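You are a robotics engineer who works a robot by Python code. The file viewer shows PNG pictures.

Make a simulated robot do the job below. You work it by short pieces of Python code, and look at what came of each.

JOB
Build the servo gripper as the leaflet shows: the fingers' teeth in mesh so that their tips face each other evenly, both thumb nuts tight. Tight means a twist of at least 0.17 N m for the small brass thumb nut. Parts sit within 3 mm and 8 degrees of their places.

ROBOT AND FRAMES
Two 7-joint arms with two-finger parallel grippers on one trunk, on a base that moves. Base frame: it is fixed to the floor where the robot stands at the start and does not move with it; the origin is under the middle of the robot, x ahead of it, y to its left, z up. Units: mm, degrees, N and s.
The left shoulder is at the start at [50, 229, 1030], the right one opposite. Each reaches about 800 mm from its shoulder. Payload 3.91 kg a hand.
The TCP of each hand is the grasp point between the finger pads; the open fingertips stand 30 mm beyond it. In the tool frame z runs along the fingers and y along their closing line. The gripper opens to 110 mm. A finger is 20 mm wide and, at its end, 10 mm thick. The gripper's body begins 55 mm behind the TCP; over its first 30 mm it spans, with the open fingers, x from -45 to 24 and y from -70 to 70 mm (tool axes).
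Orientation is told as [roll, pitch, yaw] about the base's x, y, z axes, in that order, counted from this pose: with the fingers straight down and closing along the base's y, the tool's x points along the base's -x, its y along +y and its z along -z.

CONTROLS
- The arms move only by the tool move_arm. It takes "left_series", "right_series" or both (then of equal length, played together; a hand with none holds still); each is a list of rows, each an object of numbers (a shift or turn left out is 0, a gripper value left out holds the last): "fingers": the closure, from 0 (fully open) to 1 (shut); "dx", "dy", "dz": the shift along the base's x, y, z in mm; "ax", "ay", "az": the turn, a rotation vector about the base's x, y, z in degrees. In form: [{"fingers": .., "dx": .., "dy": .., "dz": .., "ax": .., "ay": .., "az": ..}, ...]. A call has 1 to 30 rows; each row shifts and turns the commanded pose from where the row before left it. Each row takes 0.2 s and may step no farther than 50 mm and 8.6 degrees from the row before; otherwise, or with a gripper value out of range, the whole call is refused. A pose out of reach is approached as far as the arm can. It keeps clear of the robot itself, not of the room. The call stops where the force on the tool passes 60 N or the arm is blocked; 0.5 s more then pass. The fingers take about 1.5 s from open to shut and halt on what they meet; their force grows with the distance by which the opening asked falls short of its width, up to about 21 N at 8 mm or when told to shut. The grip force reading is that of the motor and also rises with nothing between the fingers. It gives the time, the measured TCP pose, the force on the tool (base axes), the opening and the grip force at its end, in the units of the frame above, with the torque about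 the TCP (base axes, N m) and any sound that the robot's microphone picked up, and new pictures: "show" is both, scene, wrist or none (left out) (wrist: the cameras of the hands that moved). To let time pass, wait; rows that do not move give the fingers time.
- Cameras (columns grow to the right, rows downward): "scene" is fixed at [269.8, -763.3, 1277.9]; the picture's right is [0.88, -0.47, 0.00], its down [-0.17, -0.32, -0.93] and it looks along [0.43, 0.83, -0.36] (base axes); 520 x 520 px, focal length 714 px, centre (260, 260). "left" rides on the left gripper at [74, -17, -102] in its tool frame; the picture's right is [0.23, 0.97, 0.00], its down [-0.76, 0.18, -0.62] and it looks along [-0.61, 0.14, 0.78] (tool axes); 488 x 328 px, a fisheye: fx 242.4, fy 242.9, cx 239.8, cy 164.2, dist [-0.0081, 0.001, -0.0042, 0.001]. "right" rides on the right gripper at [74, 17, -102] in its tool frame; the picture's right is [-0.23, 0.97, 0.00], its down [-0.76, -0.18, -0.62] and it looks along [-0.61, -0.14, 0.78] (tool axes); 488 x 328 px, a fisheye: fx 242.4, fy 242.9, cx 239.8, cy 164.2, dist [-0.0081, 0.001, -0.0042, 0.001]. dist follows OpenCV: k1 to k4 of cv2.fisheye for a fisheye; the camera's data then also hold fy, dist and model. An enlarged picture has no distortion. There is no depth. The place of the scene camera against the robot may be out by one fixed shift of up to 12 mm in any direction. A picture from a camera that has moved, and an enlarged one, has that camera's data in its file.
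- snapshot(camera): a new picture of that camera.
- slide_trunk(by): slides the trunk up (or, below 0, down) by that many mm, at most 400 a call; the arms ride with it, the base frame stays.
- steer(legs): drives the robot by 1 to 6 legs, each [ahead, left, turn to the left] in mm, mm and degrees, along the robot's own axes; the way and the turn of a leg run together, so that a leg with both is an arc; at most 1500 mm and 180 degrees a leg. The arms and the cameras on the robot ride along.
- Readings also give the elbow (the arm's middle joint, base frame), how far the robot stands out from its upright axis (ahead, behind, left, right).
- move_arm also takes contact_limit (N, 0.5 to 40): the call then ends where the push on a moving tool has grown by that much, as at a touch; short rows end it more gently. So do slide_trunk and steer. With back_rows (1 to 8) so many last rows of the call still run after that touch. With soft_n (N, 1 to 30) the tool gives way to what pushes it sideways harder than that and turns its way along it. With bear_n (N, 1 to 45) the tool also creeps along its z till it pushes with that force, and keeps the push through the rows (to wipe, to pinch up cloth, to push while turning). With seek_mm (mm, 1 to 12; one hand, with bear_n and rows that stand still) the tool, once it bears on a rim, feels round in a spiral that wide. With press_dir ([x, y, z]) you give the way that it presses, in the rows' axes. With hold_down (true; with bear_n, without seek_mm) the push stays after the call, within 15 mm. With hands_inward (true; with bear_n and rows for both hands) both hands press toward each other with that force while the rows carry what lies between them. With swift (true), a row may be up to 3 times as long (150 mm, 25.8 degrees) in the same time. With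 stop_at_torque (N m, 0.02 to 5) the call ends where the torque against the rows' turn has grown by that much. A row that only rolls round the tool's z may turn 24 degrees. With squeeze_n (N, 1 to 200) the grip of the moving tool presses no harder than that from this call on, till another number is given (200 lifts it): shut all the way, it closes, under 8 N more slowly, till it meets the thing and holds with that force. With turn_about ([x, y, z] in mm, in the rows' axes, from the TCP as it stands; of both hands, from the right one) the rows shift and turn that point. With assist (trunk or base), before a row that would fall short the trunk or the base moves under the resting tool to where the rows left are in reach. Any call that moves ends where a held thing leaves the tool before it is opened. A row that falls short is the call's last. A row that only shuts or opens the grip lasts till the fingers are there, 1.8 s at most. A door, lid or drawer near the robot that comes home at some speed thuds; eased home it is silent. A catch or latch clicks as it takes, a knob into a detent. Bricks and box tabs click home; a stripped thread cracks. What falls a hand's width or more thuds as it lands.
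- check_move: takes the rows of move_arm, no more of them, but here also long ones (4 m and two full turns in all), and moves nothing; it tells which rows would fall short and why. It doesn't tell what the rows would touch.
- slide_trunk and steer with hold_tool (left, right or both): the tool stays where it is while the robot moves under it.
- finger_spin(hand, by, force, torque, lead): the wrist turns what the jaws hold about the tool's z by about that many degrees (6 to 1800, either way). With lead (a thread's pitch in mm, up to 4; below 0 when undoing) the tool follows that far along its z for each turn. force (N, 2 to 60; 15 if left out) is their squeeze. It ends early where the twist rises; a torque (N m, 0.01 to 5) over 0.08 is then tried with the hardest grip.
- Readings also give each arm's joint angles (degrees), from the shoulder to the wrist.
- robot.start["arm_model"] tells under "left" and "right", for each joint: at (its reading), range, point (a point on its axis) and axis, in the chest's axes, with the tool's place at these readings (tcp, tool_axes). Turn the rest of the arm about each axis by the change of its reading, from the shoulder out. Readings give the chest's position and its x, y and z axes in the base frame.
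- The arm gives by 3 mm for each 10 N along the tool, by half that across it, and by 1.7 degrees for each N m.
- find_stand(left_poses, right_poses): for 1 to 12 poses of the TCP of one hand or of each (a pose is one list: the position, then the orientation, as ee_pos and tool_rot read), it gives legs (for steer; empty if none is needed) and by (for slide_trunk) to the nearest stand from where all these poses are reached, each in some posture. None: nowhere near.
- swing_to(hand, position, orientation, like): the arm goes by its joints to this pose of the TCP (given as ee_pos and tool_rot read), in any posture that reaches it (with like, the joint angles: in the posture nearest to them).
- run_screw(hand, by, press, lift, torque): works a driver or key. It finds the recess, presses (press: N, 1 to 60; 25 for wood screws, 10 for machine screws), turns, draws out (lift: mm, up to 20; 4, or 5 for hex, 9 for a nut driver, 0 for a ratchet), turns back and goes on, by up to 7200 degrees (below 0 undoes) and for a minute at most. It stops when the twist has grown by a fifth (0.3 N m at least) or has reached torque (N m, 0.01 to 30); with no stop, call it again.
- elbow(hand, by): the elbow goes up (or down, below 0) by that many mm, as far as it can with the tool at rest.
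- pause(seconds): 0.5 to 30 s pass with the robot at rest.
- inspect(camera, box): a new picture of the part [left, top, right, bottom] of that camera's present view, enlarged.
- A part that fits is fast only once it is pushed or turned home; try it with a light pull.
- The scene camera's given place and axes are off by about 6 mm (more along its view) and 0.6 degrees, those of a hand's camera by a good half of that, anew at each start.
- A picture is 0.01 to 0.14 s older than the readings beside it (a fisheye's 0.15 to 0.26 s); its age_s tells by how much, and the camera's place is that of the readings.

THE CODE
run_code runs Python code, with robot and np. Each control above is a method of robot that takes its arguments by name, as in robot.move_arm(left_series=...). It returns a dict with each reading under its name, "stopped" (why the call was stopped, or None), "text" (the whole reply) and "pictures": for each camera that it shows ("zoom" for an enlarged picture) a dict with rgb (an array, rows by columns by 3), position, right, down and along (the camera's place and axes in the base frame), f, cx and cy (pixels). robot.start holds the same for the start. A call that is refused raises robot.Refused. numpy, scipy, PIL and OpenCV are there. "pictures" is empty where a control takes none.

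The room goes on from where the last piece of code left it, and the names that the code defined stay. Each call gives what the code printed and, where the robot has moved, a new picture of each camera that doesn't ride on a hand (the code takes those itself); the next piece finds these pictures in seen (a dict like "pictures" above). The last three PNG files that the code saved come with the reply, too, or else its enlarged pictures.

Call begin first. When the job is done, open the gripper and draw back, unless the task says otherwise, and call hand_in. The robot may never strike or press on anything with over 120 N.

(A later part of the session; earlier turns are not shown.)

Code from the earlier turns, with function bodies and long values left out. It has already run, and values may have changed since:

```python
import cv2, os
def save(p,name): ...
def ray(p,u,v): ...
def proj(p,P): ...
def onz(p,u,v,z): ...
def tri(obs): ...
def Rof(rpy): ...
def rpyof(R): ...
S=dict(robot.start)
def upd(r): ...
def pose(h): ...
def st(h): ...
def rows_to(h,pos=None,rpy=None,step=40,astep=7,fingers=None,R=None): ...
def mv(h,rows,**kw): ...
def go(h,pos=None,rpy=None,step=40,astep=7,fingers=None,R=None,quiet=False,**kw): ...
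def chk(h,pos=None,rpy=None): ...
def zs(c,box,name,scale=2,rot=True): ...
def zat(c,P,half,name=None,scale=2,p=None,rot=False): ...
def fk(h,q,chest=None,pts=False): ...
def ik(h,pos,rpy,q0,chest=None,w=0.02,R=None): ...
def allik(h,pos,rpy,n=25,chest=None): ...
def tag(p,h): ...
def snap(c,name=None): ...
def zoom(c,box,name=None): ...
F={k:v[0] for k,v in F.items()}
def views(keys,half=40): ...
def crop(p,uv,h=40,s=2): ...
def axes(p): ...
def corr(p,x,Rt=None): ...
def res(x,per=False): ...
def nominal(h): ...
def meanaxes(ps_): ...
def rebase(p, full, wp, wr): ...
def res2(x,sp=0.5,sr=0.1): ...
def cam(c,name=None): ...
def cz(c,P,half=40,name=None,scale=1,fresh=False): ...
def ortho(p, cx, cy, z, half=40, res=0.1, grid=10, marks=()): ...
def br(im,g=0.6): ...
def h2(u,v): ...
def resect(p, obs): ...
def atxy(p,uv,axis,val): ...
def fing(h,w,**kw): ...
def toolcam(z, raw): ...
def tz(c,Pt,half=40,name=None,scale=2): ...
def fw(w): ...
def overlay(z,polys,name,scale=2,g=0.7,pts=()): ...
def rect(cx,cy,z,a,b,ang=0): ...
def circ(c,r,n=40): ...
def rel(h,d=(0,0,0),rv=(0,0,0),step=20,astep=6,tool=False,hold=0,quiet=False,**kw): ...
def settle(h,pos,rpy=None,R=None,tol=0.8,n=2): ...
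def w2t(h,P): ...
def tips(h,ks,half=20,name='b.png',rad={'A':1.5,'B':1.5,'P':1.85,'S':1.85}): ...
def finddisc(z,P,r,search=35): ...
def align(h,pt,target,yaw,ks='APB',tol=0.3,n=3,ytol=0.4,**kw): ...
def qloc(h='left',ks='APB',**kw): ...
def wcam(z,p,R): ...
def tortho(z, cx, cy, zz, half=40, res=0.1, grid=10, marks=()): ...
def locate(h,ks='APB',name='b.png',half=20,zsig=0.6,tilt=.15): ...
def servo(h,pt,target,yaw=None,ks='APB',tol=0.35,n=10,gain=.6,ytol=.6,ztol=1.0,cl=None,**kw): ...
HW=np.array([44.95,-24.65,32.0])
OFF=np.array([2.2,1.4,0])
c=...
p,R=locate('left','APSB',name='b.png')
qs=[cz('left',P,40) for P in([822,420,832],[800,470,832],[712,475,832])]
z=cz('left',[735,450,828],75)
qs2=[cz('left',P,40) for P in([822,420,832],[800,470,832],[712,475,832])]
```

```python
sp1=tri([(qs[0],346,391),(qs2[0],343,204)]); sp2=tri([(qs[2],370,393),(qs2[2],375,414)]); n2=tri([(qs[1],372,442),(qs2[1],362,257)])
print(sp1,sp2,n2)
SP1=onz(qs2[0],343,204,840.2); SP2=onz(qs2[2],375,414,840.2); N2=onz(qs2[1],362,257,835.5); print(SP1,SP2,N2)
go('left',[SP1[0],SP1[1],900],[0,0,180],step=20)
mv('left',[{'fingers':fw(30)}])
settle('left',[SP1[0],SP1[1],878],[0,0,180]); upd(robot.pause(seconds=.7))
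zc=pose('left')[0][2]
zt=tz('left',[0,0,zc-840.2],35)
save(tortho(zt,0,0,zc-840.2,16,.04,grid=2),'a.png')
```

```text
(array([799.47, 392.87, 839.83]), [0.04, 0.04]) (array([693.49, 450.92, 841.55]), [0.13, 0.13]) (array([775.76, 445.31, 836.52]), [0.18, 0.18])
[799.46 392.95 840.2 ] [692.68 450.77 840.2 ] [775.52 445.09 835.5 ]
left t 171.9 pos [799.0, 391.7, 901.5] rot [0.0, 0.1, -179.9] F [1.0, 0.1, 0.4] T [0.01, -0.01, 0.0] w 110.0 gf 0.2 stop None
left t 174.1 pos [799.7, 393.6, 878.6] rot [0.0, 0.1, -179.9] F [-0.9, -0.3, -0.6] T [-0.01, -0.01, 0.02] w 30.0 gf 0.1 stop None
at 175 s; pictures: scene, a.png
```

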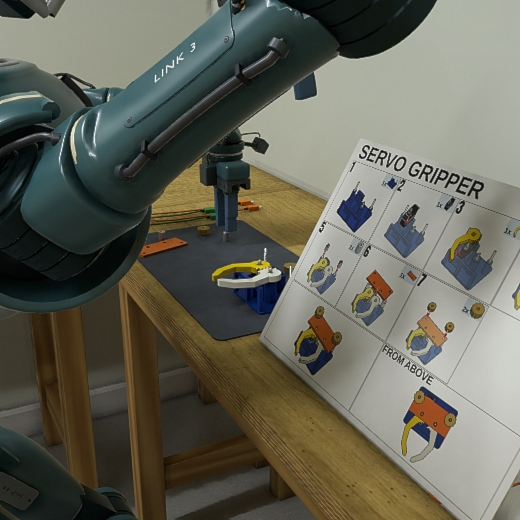

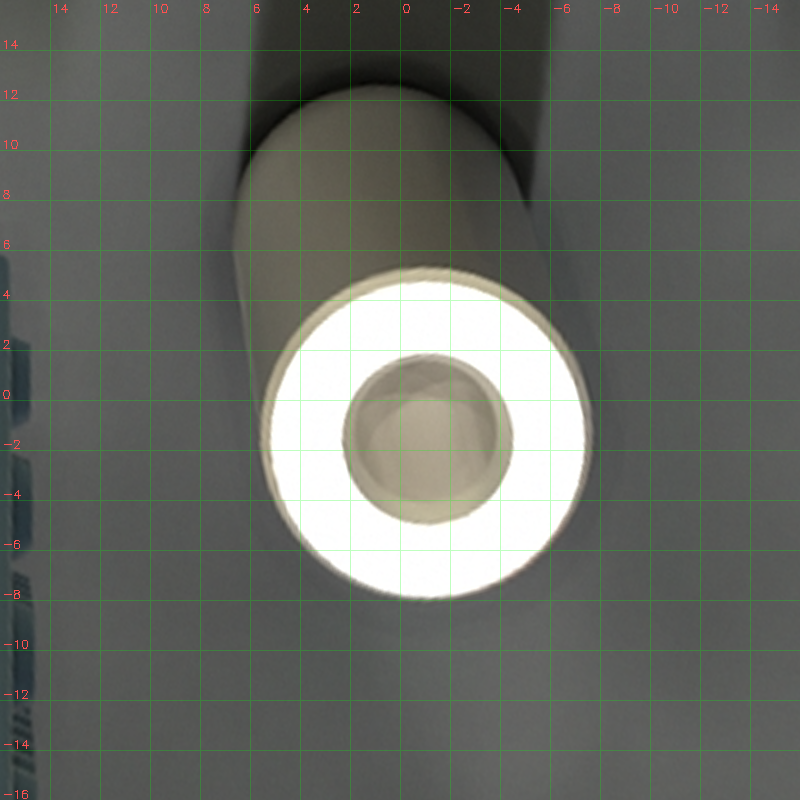

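```python
def fitcirc(z,c0,r,search=3,res=.04,rr=None,name=None):
    # circle of radius r at tool depth c0[2], tool-frame camera z
    half=r+search+2; im=tortho(z,c0[0],c0[1],c0[2],half,res,grid=0); n=im.shape[0]
    g=cv2.GaussianBlur(im.astype(np.float32),(0,0),1.5).mean(2)
    t=np.linspace(0,2*np.pi,72,endpoint=False); e=np.stack([np.cos(t),np.sin(t)],1)
    def samp(C,rad):
        q=(C[:,None,:]+rad*e[None]).astype(np.float32); return cv2.remap(g,np.ascontiguousarray(q[...,0]),np.ascontiguousarray(q[...,1]),cv2.INTER_LINEAR).astype(float)
    best=np.array([n/2-.5,n/2-.5]); rb=r/res
    for rg,stp,rs,dw in((search/res,2,np.arange(-4,4.1,2),3),(3,.5,np.arange(-3,3.1,.5),2)):
        a=np.arange(-rg,rg+.01,stp); C=best+np.stack(np.meshgrid(a,a),-1).reshape(-1,2)
        sc=np.array([np.sqrt(np.abs(samp(C,rb+d+dw)-samp(C,rb+d-dw))).mean(1) for d in rs])
        i,j=np.unravel_index(sc.argmax(),sc.shape); best=C[j]; rb+=rs[i]
    im=br(im,.8).copy(); cv2.circle(im,tuple(np.round(best*16).astype(int)),int(round(rb*16)),(255,0,0),1,cv2.LINE_AA,4)
    if name: save(im,name)
    return np.array([c0[0]+half-(best[1]+.5)*res,c0[1]-half+(best[0]+.5)*res,c0[2]]),rb*res,im
rel('left',[-1.0,0.7,zc-861.7],tool=True,step=3,hold=2)
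zc=pose('left')[0][2]
print(fitcirc(tz('left',[0,0,zc-841.2],25),[0,0,zc-841.2],3.35,name='a.png')[:2])
r=mv('left',[{'fingers':1.0}],squeeze_n=12); st('left')
upd(robot.pause(seconds=.5)); st('left'); zg=pose('left')[0][2]
rel('left',[0,0,15],step=5); rel('left',[0,0,70],hold=3)
zt=tz('left',[0,0,zg-836],35)
print(fitcirc(zt,[0,0,zg-841.2],3.35,name='b.png')[:2])
save(tortho(zt,3,0,zg-823.2,16,.04,grid=2),'c.png')
```

```text
left t 176.5 pos [798.0, 391.9, 859.7] rot [0.0, 0.2, -179.9] F [-0.2, -0.2, -0.6] T [-0.03, 0.0, -0.01] w 30.0 gf 0.0 stop None
(array([ 0.09, -0.31, 18.5 ]), np.float64(3.41))
left t 177.9 pos [799.0, 390.9, 859.3] rot [0.0, 0.2, -179.9] F [0.6, -0.4, -0.1] T [0.0, -0.02, 0.02] w 12.6 gf 10.9 stop None
left t 178.4 pos [799.0, 391.0, 859.3] rot [0.0, 0.2, -179.9] F [0.3, -0.2, 0.9] T [-0.03, 0.03, -0.01] w 12.6 gf 10.6 stop None
left t 179.3 pos [798.5, 392.6, 875.0] rot [0.0, 0.2, -179.9] F [-0.4, 0.4, 0.7] T [0.03, -0.02, -0.01] w 12.6 gf 11.1 stop None
left t 180.8 pos [798.6, 391.2, 944.7] rot [-0.2, -0.2, -179.9] F [-1.1, -0.4, 1.5] T [-0.01, 0.01, -0.03] w 12.6 gf 11.0 stop None
(array([ 0.91,  0.19, 18.1 ]), np.float64(3.39))
at 181 s; pictures: scene, a.png, b.png, c.png
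```

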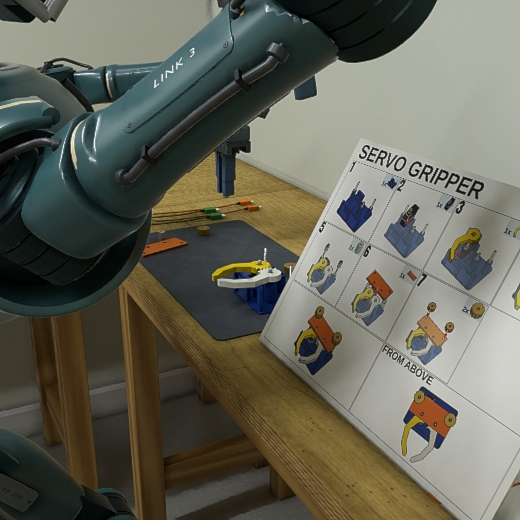

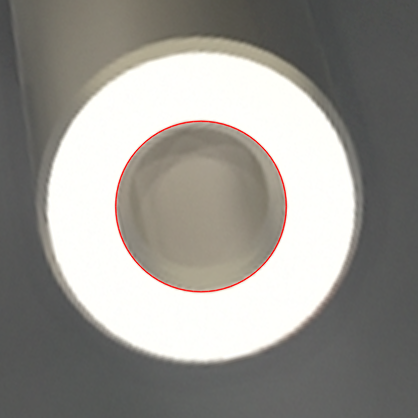

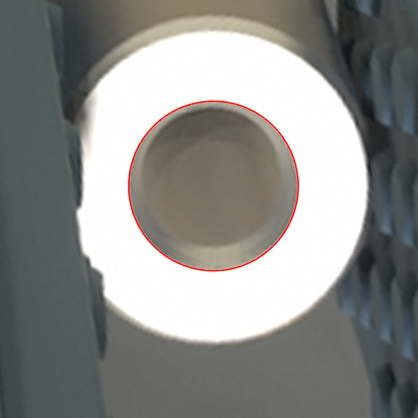

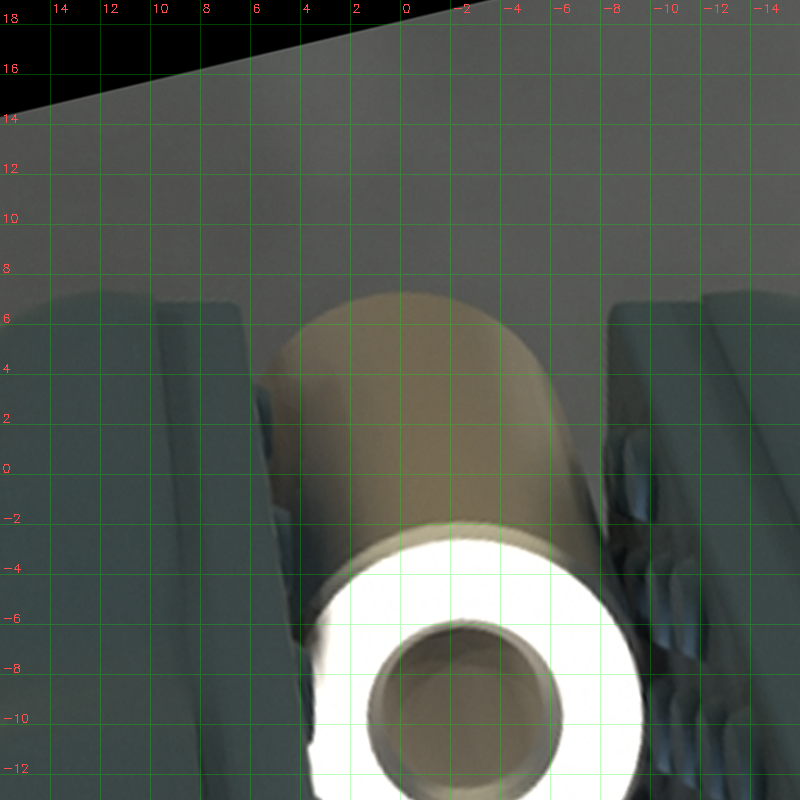

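```python
HS=np.array([0.85,0.2,36.1])
Rt=Rof([0,0,152]); tgt=F['B']+OFF-Rt@HS
go('left',[tgt[0],tgt[1]+60,945],R=Rt,step=30)
go('left',[tgt[0],tgt[1],940],R=Rt,step=15)
settle('left',[tgt[0],tgt[1],932],R=Rt); upd(robot.pause(seconds=.5))
cam('left','a.png')
p,R=locate('left','ASP'); print(p+R@HS)
```

```text
left t 183.3 pos [756.4, 145.2, 942.9] rot [0.0, 0.3, 151.9] F [0.1, -0.1, 0.5] T [0.02, 0.01, 0.02] w 12.6 gf 10.3 stop None
left t 184.7 pos [758.1, 83.3, 940.4] rot [-0.1, 0.3, 151.8] F [-0.8, 0.9, 0.3] T [0.04, 0.05, 0.02] w 12.6 gf 10.6 stop None
left t 185.7 pos [757.7, 84.0, 933.0] rot [0.4, -0.2, 151.8] F [0.3, -0.8, 0.0] T [0.0, -0.03, -0.02] w 12.6 gf 10.7 stop None
located [756.31  83.25 932.85] [  0.38  -0.18 151.97] d [ 0.91  0.65 -0.05] res px [-0.1  0.5  0.  -0.6]
[756.75  82.52 896.75]
at 186 s; pictures: scene, a.png, b.png
```

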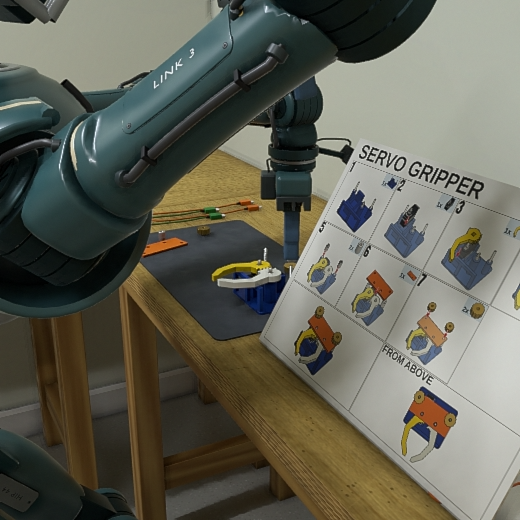

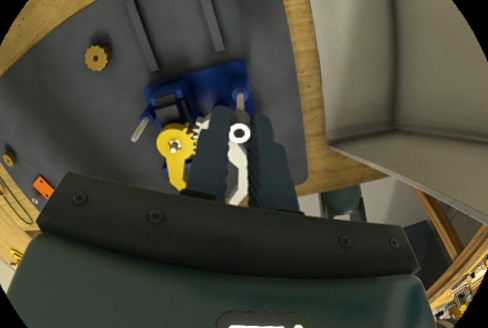

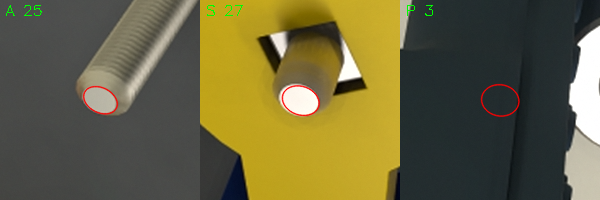

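```python
p,R=servo('left',HS,[756.44,81.96,891],ks='AS',tol=.5,ztol=1.5)
z=wcam(tz('left',[0,0,55],30),p,R)
_=overlay(z,[circ([756.44,81.96,855.7],6.5),circ([756.44,81.96,855.7],2.5)],'a.png',2)
_=cz('scene',[756,82,890],22,'c.png',2)
rel('left',[0,0,-10],step=1,contact_limit=3,hold=1)
p,R=locate('left','AS'); c=p+R@HS; print(c)
```

```text
err [-0.35 -0.45 -5.85] 0 F [-0.1, 0.1, -0.2]
  err [ 0.21  0.27 -1.97] 0 F [0.4, 0.0, -0.3]
  err [-0.07  0.49 -0.74] 0 F [0.0, 0.3, -0.8]
left t 190.6 pos [758.2, 85.0, 918.8] rot [0.5, -0.2, 151.8] F [0.6, -0.2, 0.3] T [0.0, -0.02, -0.01] w 12.6 gf 10.5 stop None
located [756.81  82.27 918.57] [  0.5   -0.17 152.07] d [ 0.81 -1.33 -0.23] res px [-0.1  0.4  0.2 -0.6]
[757.22  81.47 882.48]
at 191 s; pictures: scene, a.png, c.png, b.png
```

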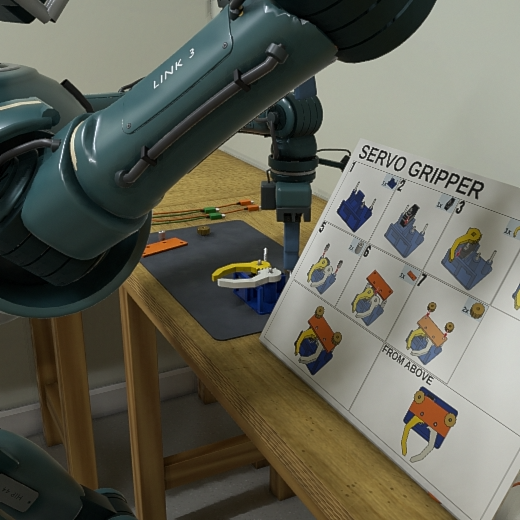

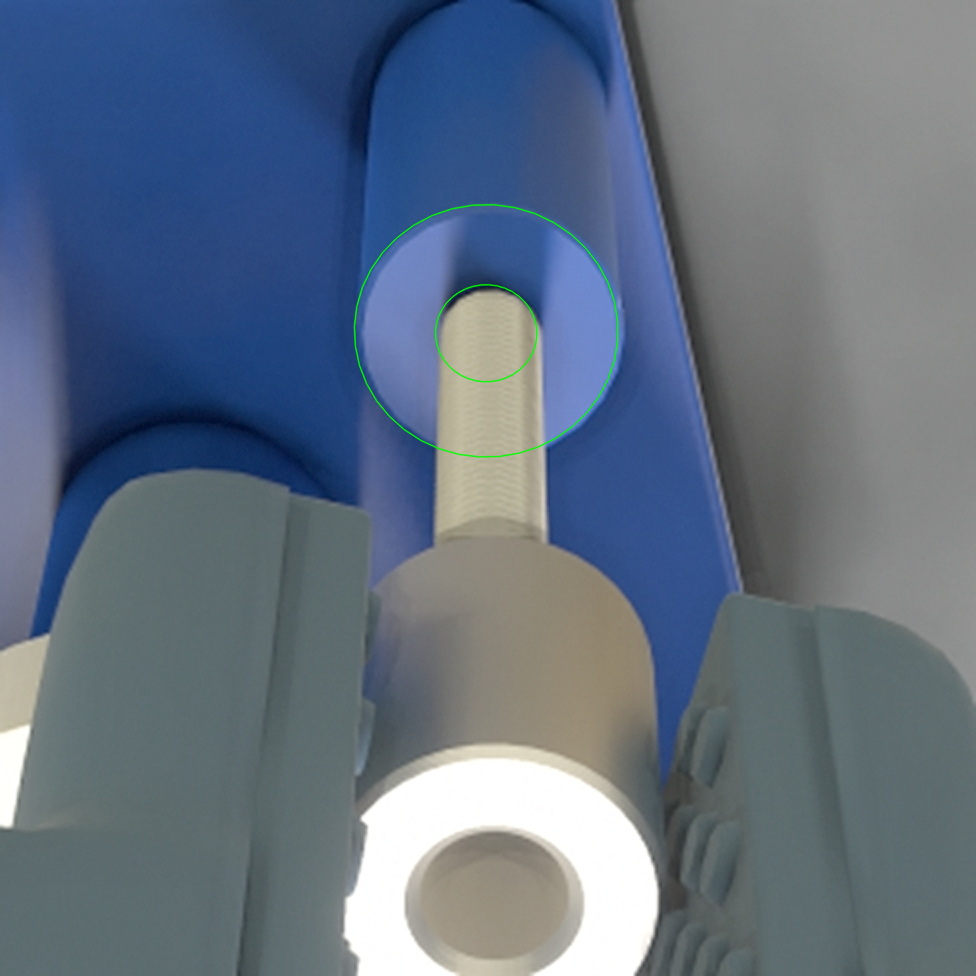

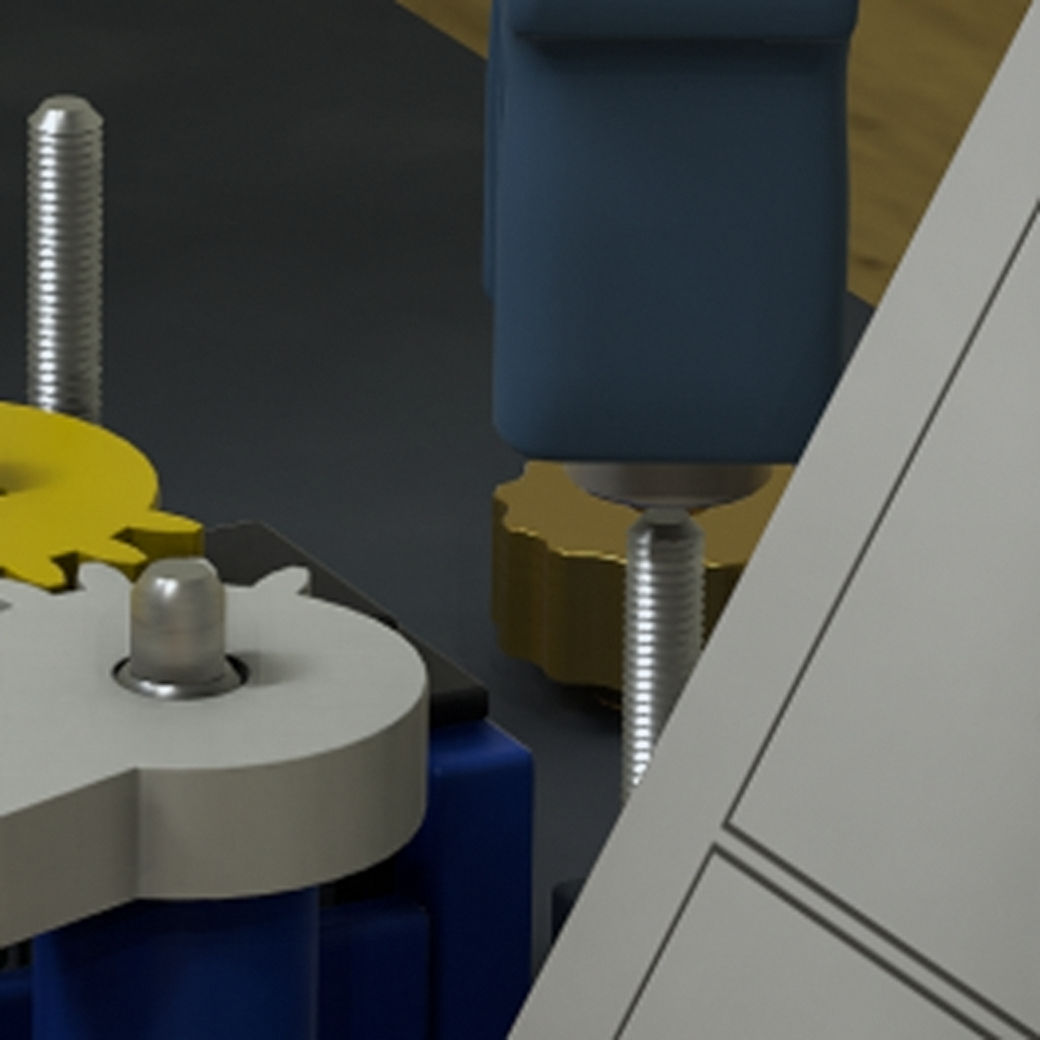

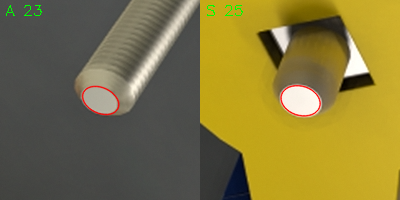

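```python
rel('left',[-0.2,0.2,-20],step=1.5,contact_limit=4,hold=1)
p,R=locate('left','AS'); c=p+R@HS; print(c)
if not S['stopped']:
    rel('left',[0,0,855.7-c[2]-4],step=1,contact_limit=3)
    p,R=locate('left','AS'); c=p+R@HS; print(c)
z=wcam(tz('left',[0,0,30],40),p,R)
_=overlay(z,[circ([756.44,81.96,855.7],6.5)],'a.png',2)
```

```text
left t 193.8 pos [757.2, 85.2, 897.6] rot [0.4, -0.3, 151.8] F [-1.4, -0.6, 0.8] T [0.0, 0.01, 0.01] w 12.6 gf 10.6 stop None
located [755.95  82.63 897.95] [  0.36  -0.3  152.16] d [ 0.95 -1.17  0.35] res px [-1.   0.3  1.2 -0.3]
[756.33  81.94 861.85]
left t 196.1 pos [757.0, 84.4, 892.8] rot [0.4, -0.2, 151.8] F [0.3, 0.7, 0.6] T [0.02, -0.02, 0.0] w 12.6 gf 10.8 stop stopped in row 9 (left hand): the force on the tool changed by as much as was asked; the commanded pose now lies on the row's line, as far along as the tool got
located [755.78  82.43 892.87] [  0.36  -0.18 152.18] d [ 0.98 -0.57  0.07] res px [-0.5  0.5  0.5 -0.7]
[756.23  81.71 856.77]
at 196 s; pictures: scene, b.png, a.png
```

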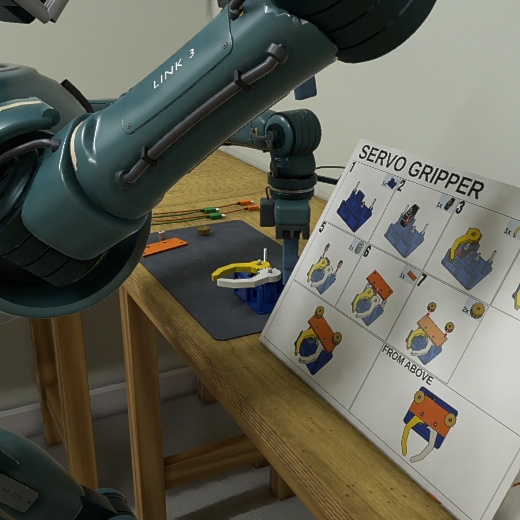

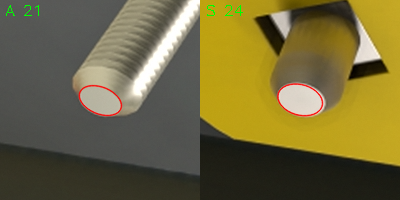

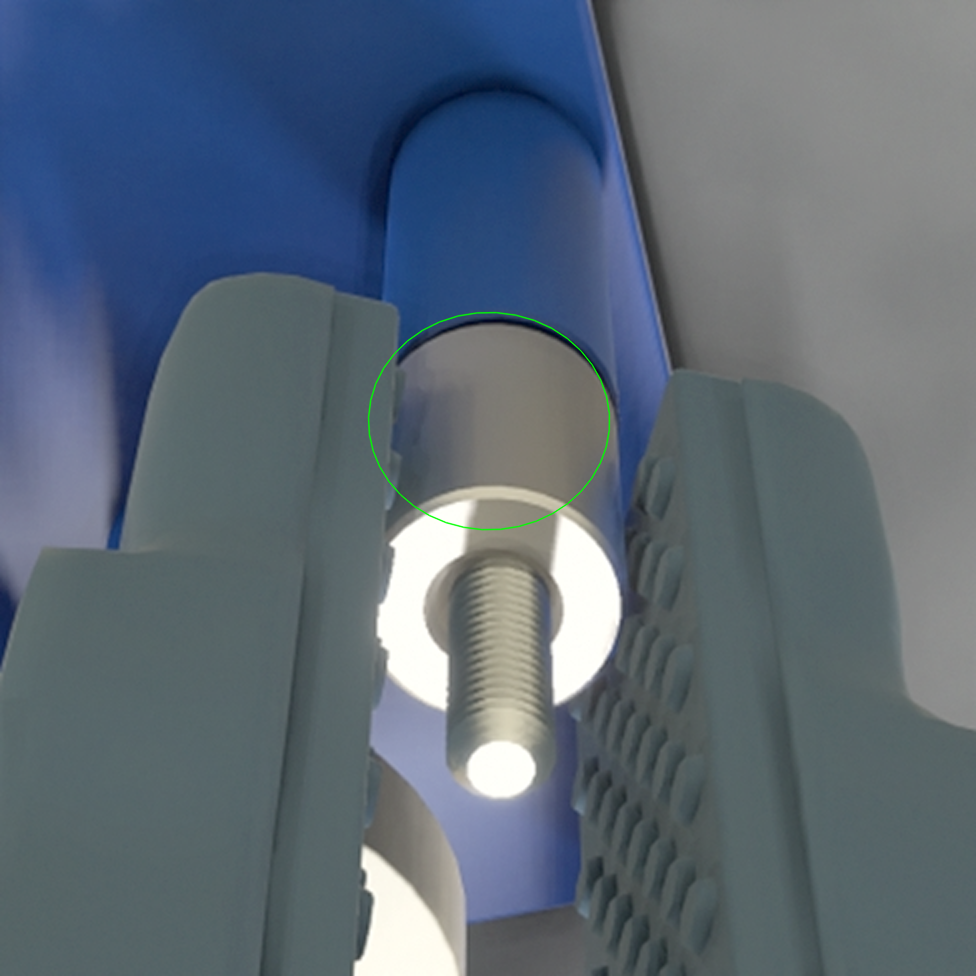

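```python
r=mv('left',[{'fingers':fw(20)}]); st('left')
rel('left',[0,0,30],step=4); rel('left',[0,0,25],step=10,hold=1)
go('left',[740,200,950],[0,0,170],step=30)
go('left',[SP2[0],SP2[1],930],[0,0,194],step=30)
mv('left',[{'fingers':fw(28)}])
go('left',[SP2[0],SP2[1],885],[0,0,194],step=15)
settle('left',[SP2[0]+.5,SP2[1],880],[0,0,194]); upd(robot.pause(seconds=.7))
zc=pose('left')[0][2]
c,r_,_=fitcirc(tz('left',[0,0,zc-841.2],25),[0,0,zc-841.2],3.35,search=4,name='a.png'); print(c,r_)
cam('left','b.png')
```

```text
left t 196.7 pos [756.7, 84.5, 892.8] rot [0.4, 0.3, 151.7] F [0.0, -0.4, -1.0] T [0.01, 0.01, 0.03] w 20.1 gf 0.1 stop None
left t 198.5 pos [757.8, 82.4, 924.3] rot [0.4, 0.3, 151.7] F [0.9, -0.2, 0.4] T [-0.02, 0.0, 0.0] w 20.1 gf 0.0 stop None
left t 199.5 pos [756.3, 82.7, 950.5] rot [0.5, 0.3, 151.7] F [0.3, -0.5, -0.3] T [0.0, 0.02, -0.04] w 20.1 gf 0.0 stop None
left t 200.8 pos [740.1, 200.9, 947.8] rot [0.0, -0.1, 170.1] F [-0.5, -0.2, -0.4] T [0.02, -0.03, -0.02] w 20.1 gf 0.0 stop None
left t 203.0 pos [694.0, 453.1, 930.3] rot [0.1, -0.3, -165.9] F [0.1, 0.7, -1.1] T [-0.01, 0.03, 0.0] w 20.1 gf 0.0 stop None
left t 204.7 pos [693.0, 451.0, 885.2] rot [0.1, -0.3, -166.0] F [0.1, -0.2, 0.1] T [0.01, 0.0, 0.0] w 28.3 gf 0.0 stop None
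left t 206.2 pos [692.5, 450.6, 877.5] rot [0.1, -0.4, -166.0] F [0.4, -0.6, 0.3] T [-0.01, 0.01, -0.01] w 28.3 gf 0.0 stop None
[-0.67  0.65 36.3 ] 3.39
at 207 s; pictures: scene, a.png, b.png
```

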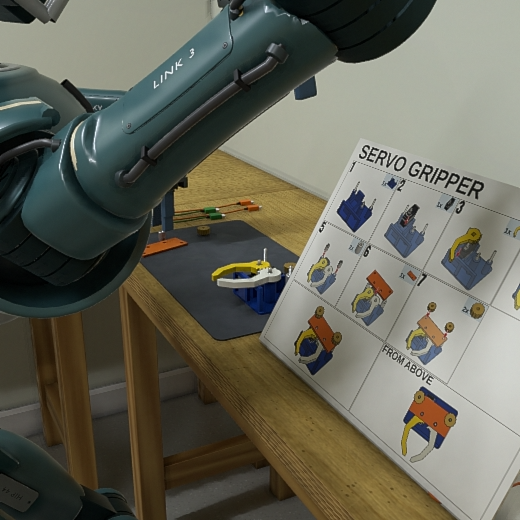

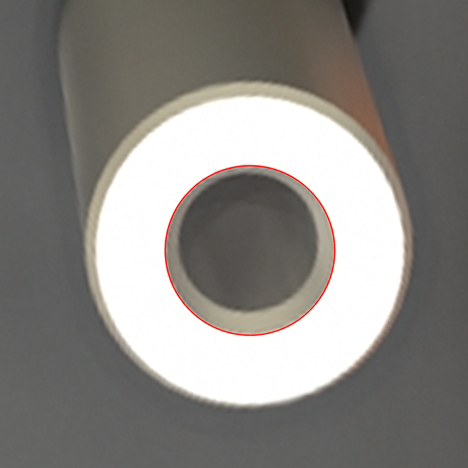

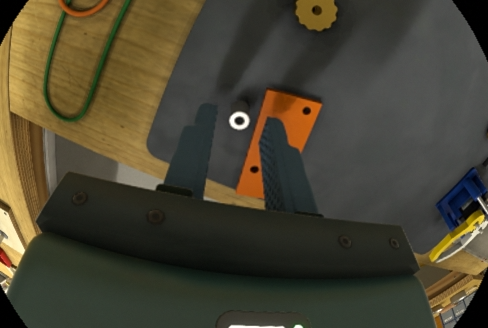

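```python
rel('left',[-0.6,0.4,zc-862.8],tool=True,step=2,hold=2,contact_limit=3)
r=mv('left',[{'fingers':1.0}],squeeze_n=12); st('left')
upd(robot.pause(seconds=.5)); zg=pose('left')[0][2]
rel('left',[0,0,15],step=5); rel('left',[0,0,70],hold=3)
zt=tz('left',[0,0,zg-836],35)
c,r_,_=fitcirc(zt,[0,0,zg-841.2],3.35,name='c.png'); print(c,r_)
HS=np.array([c[0],c[1],c[2]+18])
OFF=np.array([1.3,2.2,0])
Rt=Rof([0,0,220]); tgt=F['A']+OFF-Rt@HS
go('left',[tgt[0],tgt[1]+30,948],R=Rt,step=30)
go('left',[tgt[0],tgt[1],944],R=Rt,step=15)
settle('left',[tgt[0],tgt[1],896+HS[2]],R=Rt); upd(robot.pause(seconds=.5))
cam('left','a.png')
p,R=locate('left','BSP'); print(p+R@HS)
```

```text
left t 209.1 pos [691.5, 448.8, 863.6] rot [0.1, -0.4, -166.0] F [-1.0, -0.2, -0.4] T [0.02, 0.01, 0.0] w 28.3 gf 0.1 stop None
left t 210.4 pos [691.5, 448.7, 863.8] rot [0.1, -0.4, -166.0] F [-0.2, -0.6, 1.2] T [0.04, 0.0, -0.05] w 12.3 gf 11.8 stop None
left t 212.0 pos [691.6, 449.8, 878.2] rot [0.1, -0.4, -166.0] F [-1.0, 0.1, 0.4] T [0.01, 0.01, 0.0] w 12.3 gf 11.7 stop None
left t 213.5 pos [692.7, 449.0, 947.0] rot [0.1, -0.4, -166.0] F [-0.1, 0.4, -0.8] T [0.01, -0.01, 0.03] w 12.3 gf 11.6 stop None
[-0.03  0.19 22.6 ] 3.43
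left t 215.8 pos [759.4, 197.7, 950.1] rot [-0.2, 0.3, -139.7] F [0.4, 0.0, 0.2] T [0.0, 0.01, 0.01] w 12.3 gf 11.8 stop None
left t 216.8 pos [758.6, 166.6, 942.5] rot [0.2, -0.2, -140.3] F [0.3, 1.4, 0.5] T [-0.01, 0.02, 0.0] w 12.3 gf 11.6 stop None
left t 217.5 pos [758.8, 167.3, 936.3] rot [0.1, 0.1, -139.8] F [0.5, 0.0, 0.4] T [0.01, 0.02, -0.01] w 12.3 gf 11.3 stop None
located [756.33 164.84 933.72] [  -0.2     0.18 -138.93] d [-1.17 -0.26 -2.48] res px [-2.8 -4.3  2.5  3. ]
[756.44 164.87 893.12]
at 218 s; pictures: scene, c.png, a.png, b.png
```

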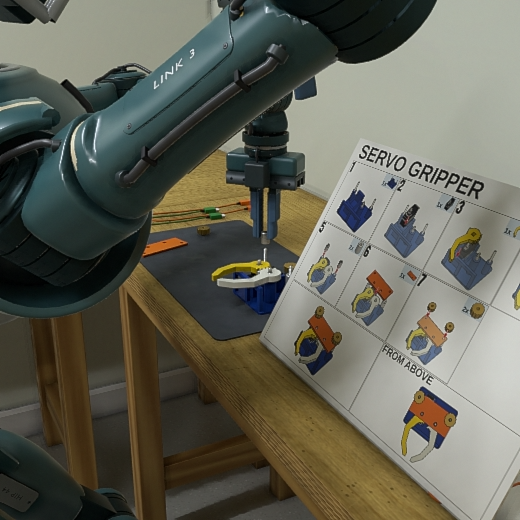

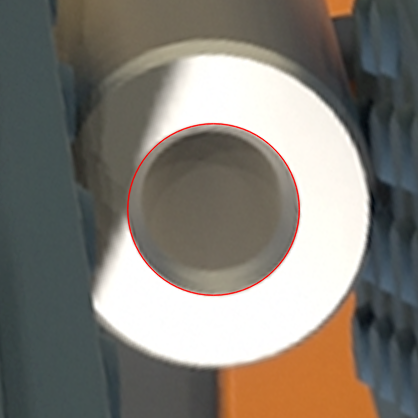

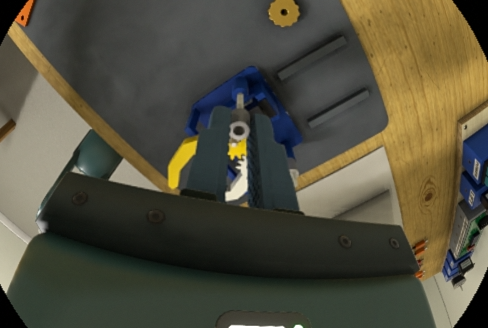

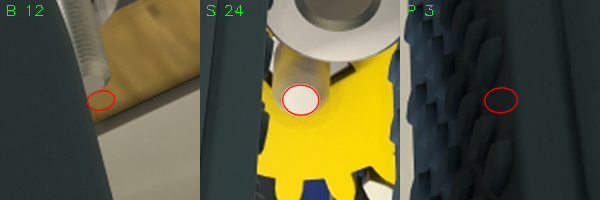

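```python
rel('left',[0,0,1],[0,0,-18],hold=3)
cam('left','a.png')
p,R=locate('left','BSP'); print(p+R@HS)
z=wcam(tz('left',[0,0,60],30),p,R)
_=overlay(z,[circ([757.86,164.68,855.7],6.5),circ([757.86,164.68,855.7],2.5)],'c.png',2)
```

```text
left t 219.3 pos [760.5, 167.7, 937.8] rot [0.1, 0.1, -157.8] F [-0.3, 0.3, 0.5] T [-0.02, 0.01, 0.01] w 12.3 gf 11.3 stop None
located [758.64 166.62 937.69] [   0.08    0.1  -157.94] d [-0.56  1.12 -0.11] res px [-0.1 -0.1]
[758.77 166.41 897.09]
at 219 s; pictures: scene, a.png, b.png, c.png
```

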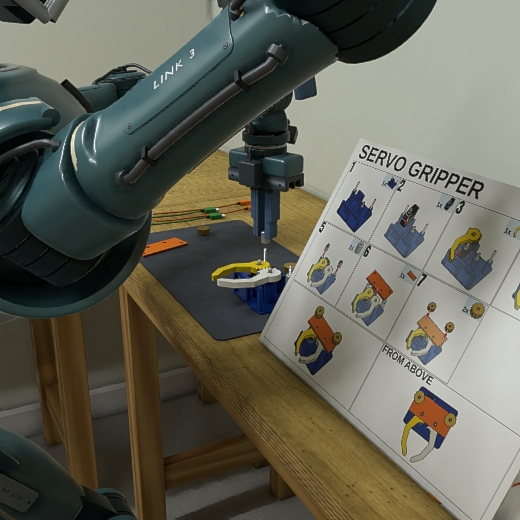

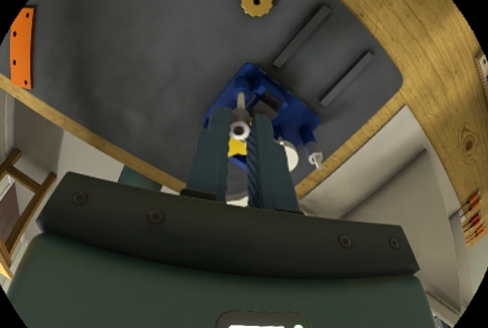

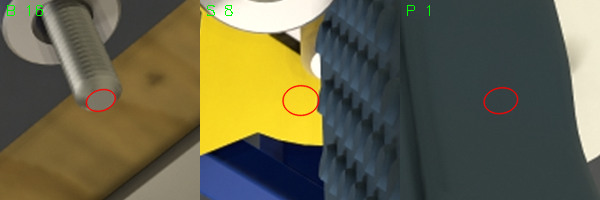

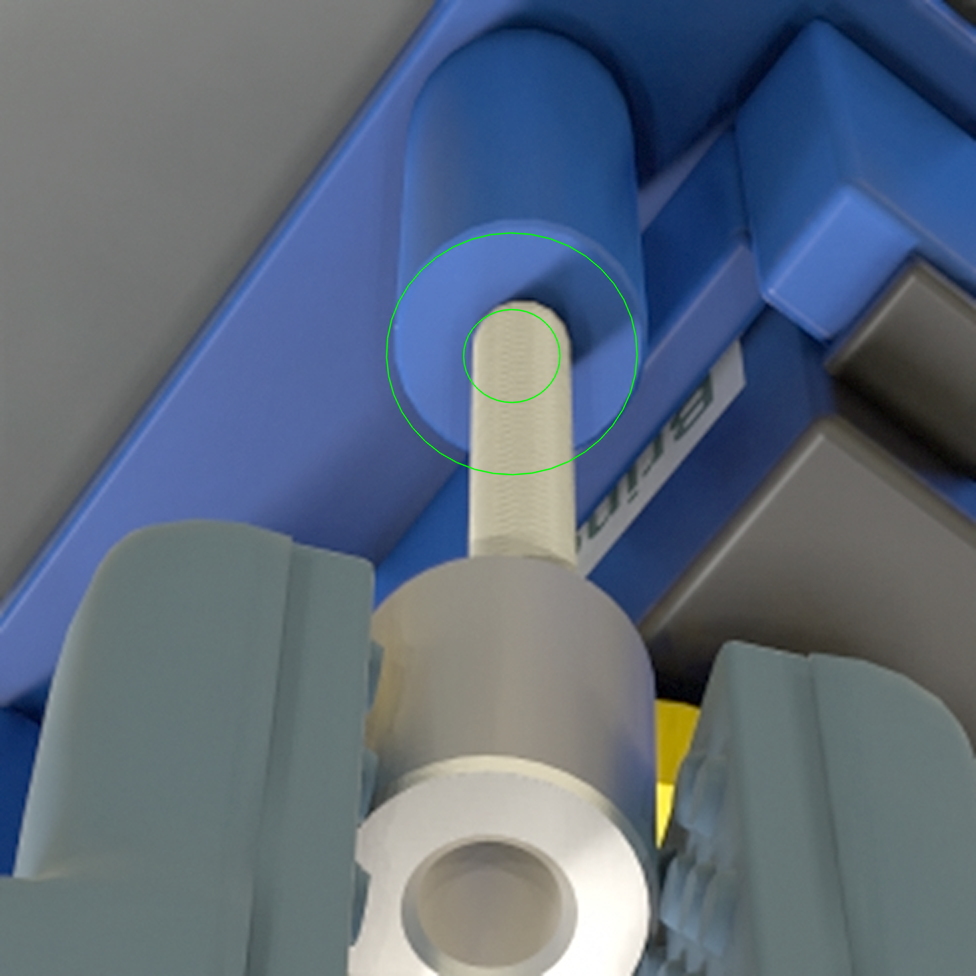

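```python
def post_off(h,HS,zpost=855.7,r=6.5,name='c.png'):
    p,R=pose(h); d=p[2]-zpost
    c,r_,_=fitcirc(tz(h,[0,0,d],22),[0,0,d],r,search=3,name=name)
    w=R@c-R@HS
    return w,r_
for i in range(8):
    w,r_=post_off('left',HS); zb=pose('left')[0][2]-HS[2]
    print(w,r_,zb)
    if np.hypot(*w[:2])<.5 and zb<893: break
    rel('left',[w[0]*.6,w[1]*.6,(891.5-zb)*.7],step=3,hold=3,quiet=True)
_=cz('scene',[757,165,890],18,'a.png',2)
```

```text
[ -0.12  -1.65 -41.5 ] 6.46 897.2
[  0.57   0.02 -37.4 ] 6.48 893.1000000000001
[  0.5    0.08 -35.9 ] 6.46 891.6000000000001
[  0.48   0.12 -36.  ] 6.46 891.7
at 222 s; pictures: scene, c.png, a.png
```

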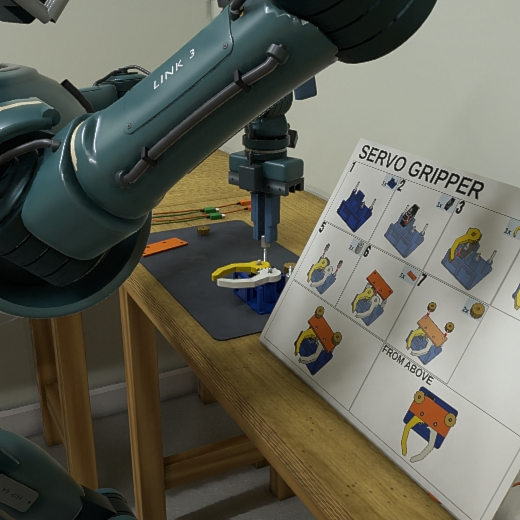

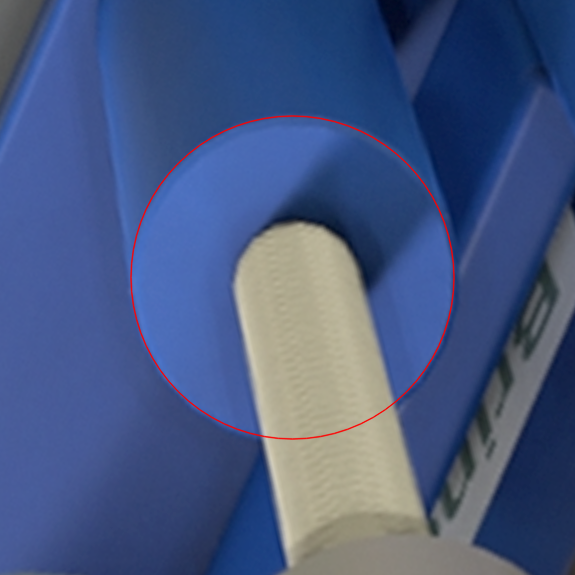

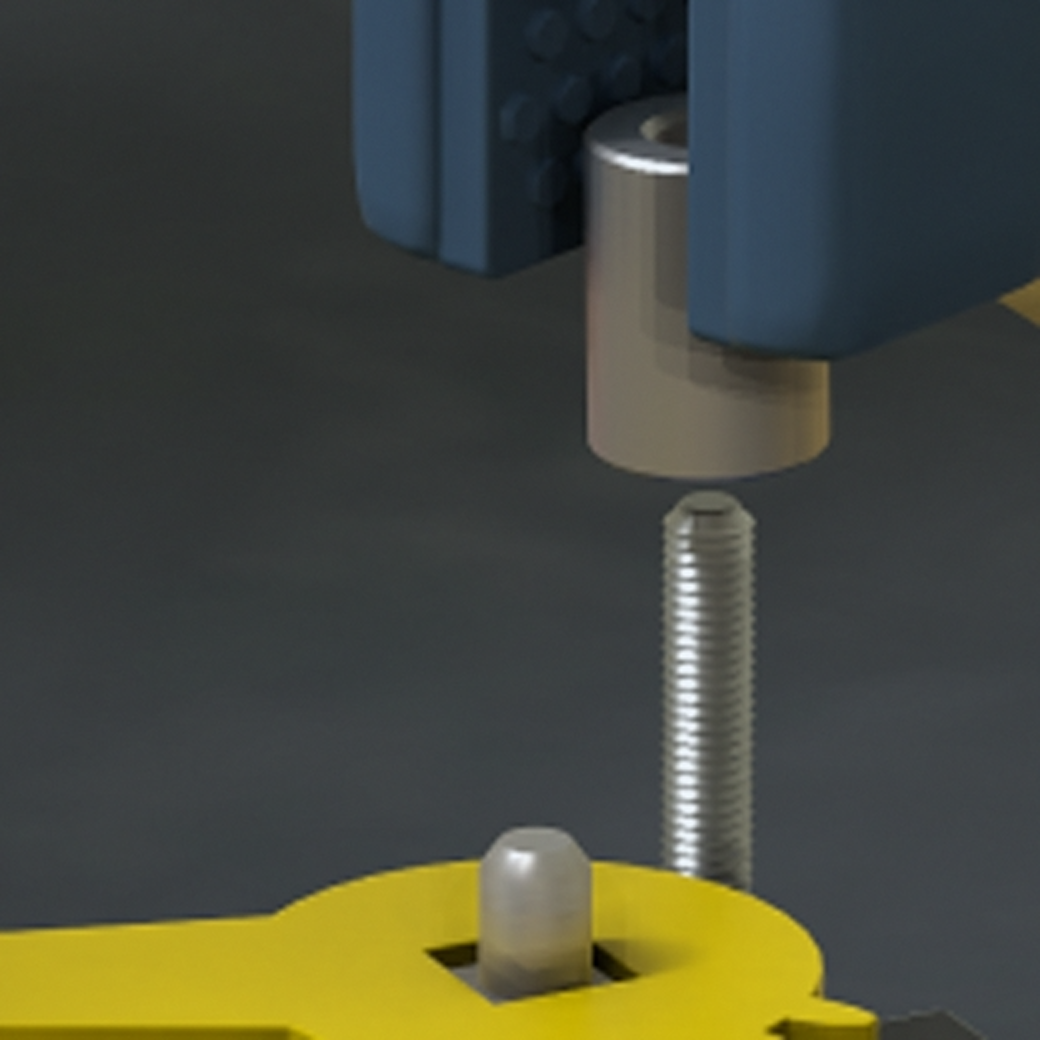

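```python
rel('left',[0,0,-11],step=1,contact_limit=3,hold=1)
if not S['stopped']: rel('left',[0,0,-19],step=1.5,contact_limit=4,hold=1)
if not S['stopped']: rel('left',[0,0,-10],step=1,contact_limit=3)
print(pose('left')[0][2]-HS[2])
tz('left',[0,0,30],40,'a.png')
_=cz('scene',[757,165,875],18,'b.png',2)
```

```text
left t 224.2 pos [758.9, 165.5, 928.2] rot [0.1, 0.1, -157.8] F [0.0, -0.8, -0.2] T [0.02, -0.01, -0.01] w 12.3 gf 10.8 stop stopped in row 7 (left hand): the force on the tool changed by as much as was asked; the commanded pose now lies on the row's line, as far along as the tool got
887.6000000000001
at 224 s; pictures: scene, a.png, b.png
```

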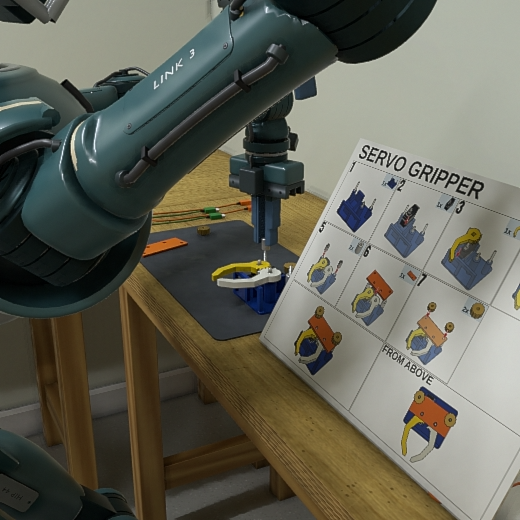

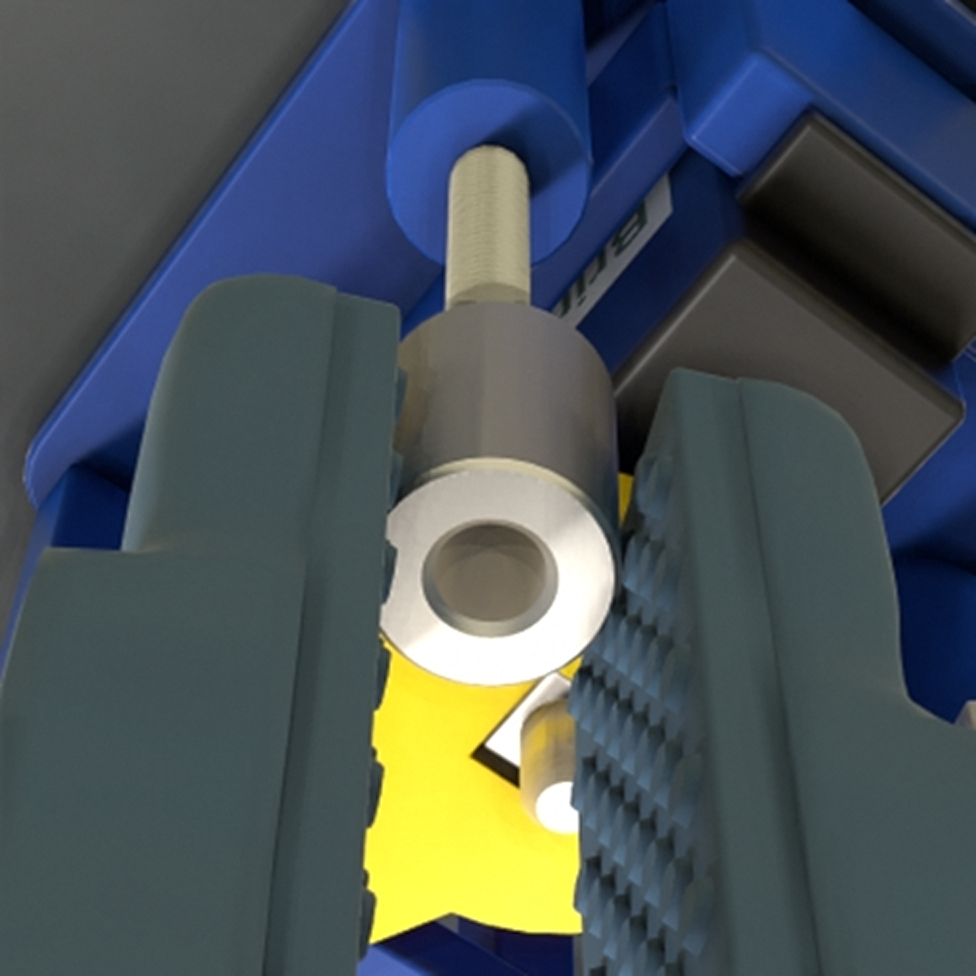

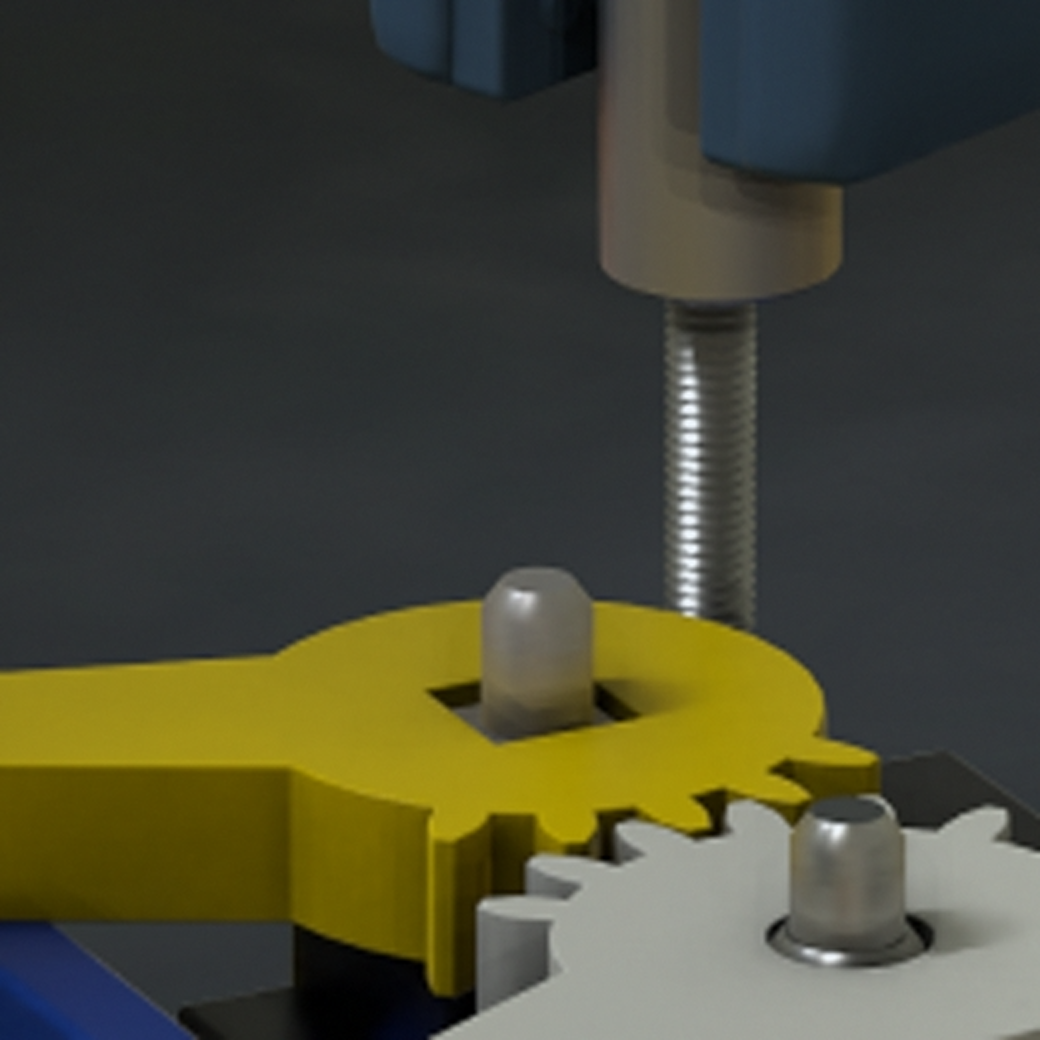

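```python
w,r_=post_off('left',HS); print(w,r_)
rel('left',[-0.5,0.4,0.3],hold=3)
w,r_=post_off('left',HS); print(w,r_)
rel('left',[0,0,-7],step=1,contact_limit=4,hold=1)
if not S['stopped']: rel('left',[0,0,-19],step=1.5,contact_limit=4,hold=1)
if not S['stopped']: rel('left',[0,0,-10],step=1,contact_limit=3)
print(pose('left')[0][2]-HS[2])
tz('left',[0,0,30],40,'a.png')
_=cz('scene',[757,165,875],18,'b.png',2)
```

```text
[ -0.21   0.32 -31.9 ] 6.5
left t 225.1 pos [758.9, 165.5, 928.3] rot [0.1, 0.1, -157.8] F [-0.6, -0.1, -0.2] T [-0.02, 0.0, 0.03] w 12.3 gf 11.6 stop None
[ -0.33   0.25 -32.  ] 6.5
left t 226.9 pos [759.9, 165.9, 920.6] rot [0.2, 0.1, -157.8] F [-0.7, -0.2, -0.3] T [-0.01, 0.03, -0.02] w 12.3 gf 11.1 stop None
left t 230.0 pos [759.0, 165.3, 901.4] rot [0.1, 0.1, -157.8] F [-0.3, 0.8, -0.2] T [0.01, 0.0, -0.01] w 12.3 gf 11.0 stop None
left t 232.1 pos [759.1, 166.2, 897.2] rot [0.1, 0.1, -157.8] F [0.0, 0.1, 0.5] T [0.01, -0.02, -0.02] w 12.3 gf 11.3 stop stopped in row 8 (left hand): the force on the tool changed by as much as was asked; the commanded pose now lies on the row's line, as far along as the tool got
856.6000000000001
at 232 s; pictures: scene, c.png, a.png, b.png
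```

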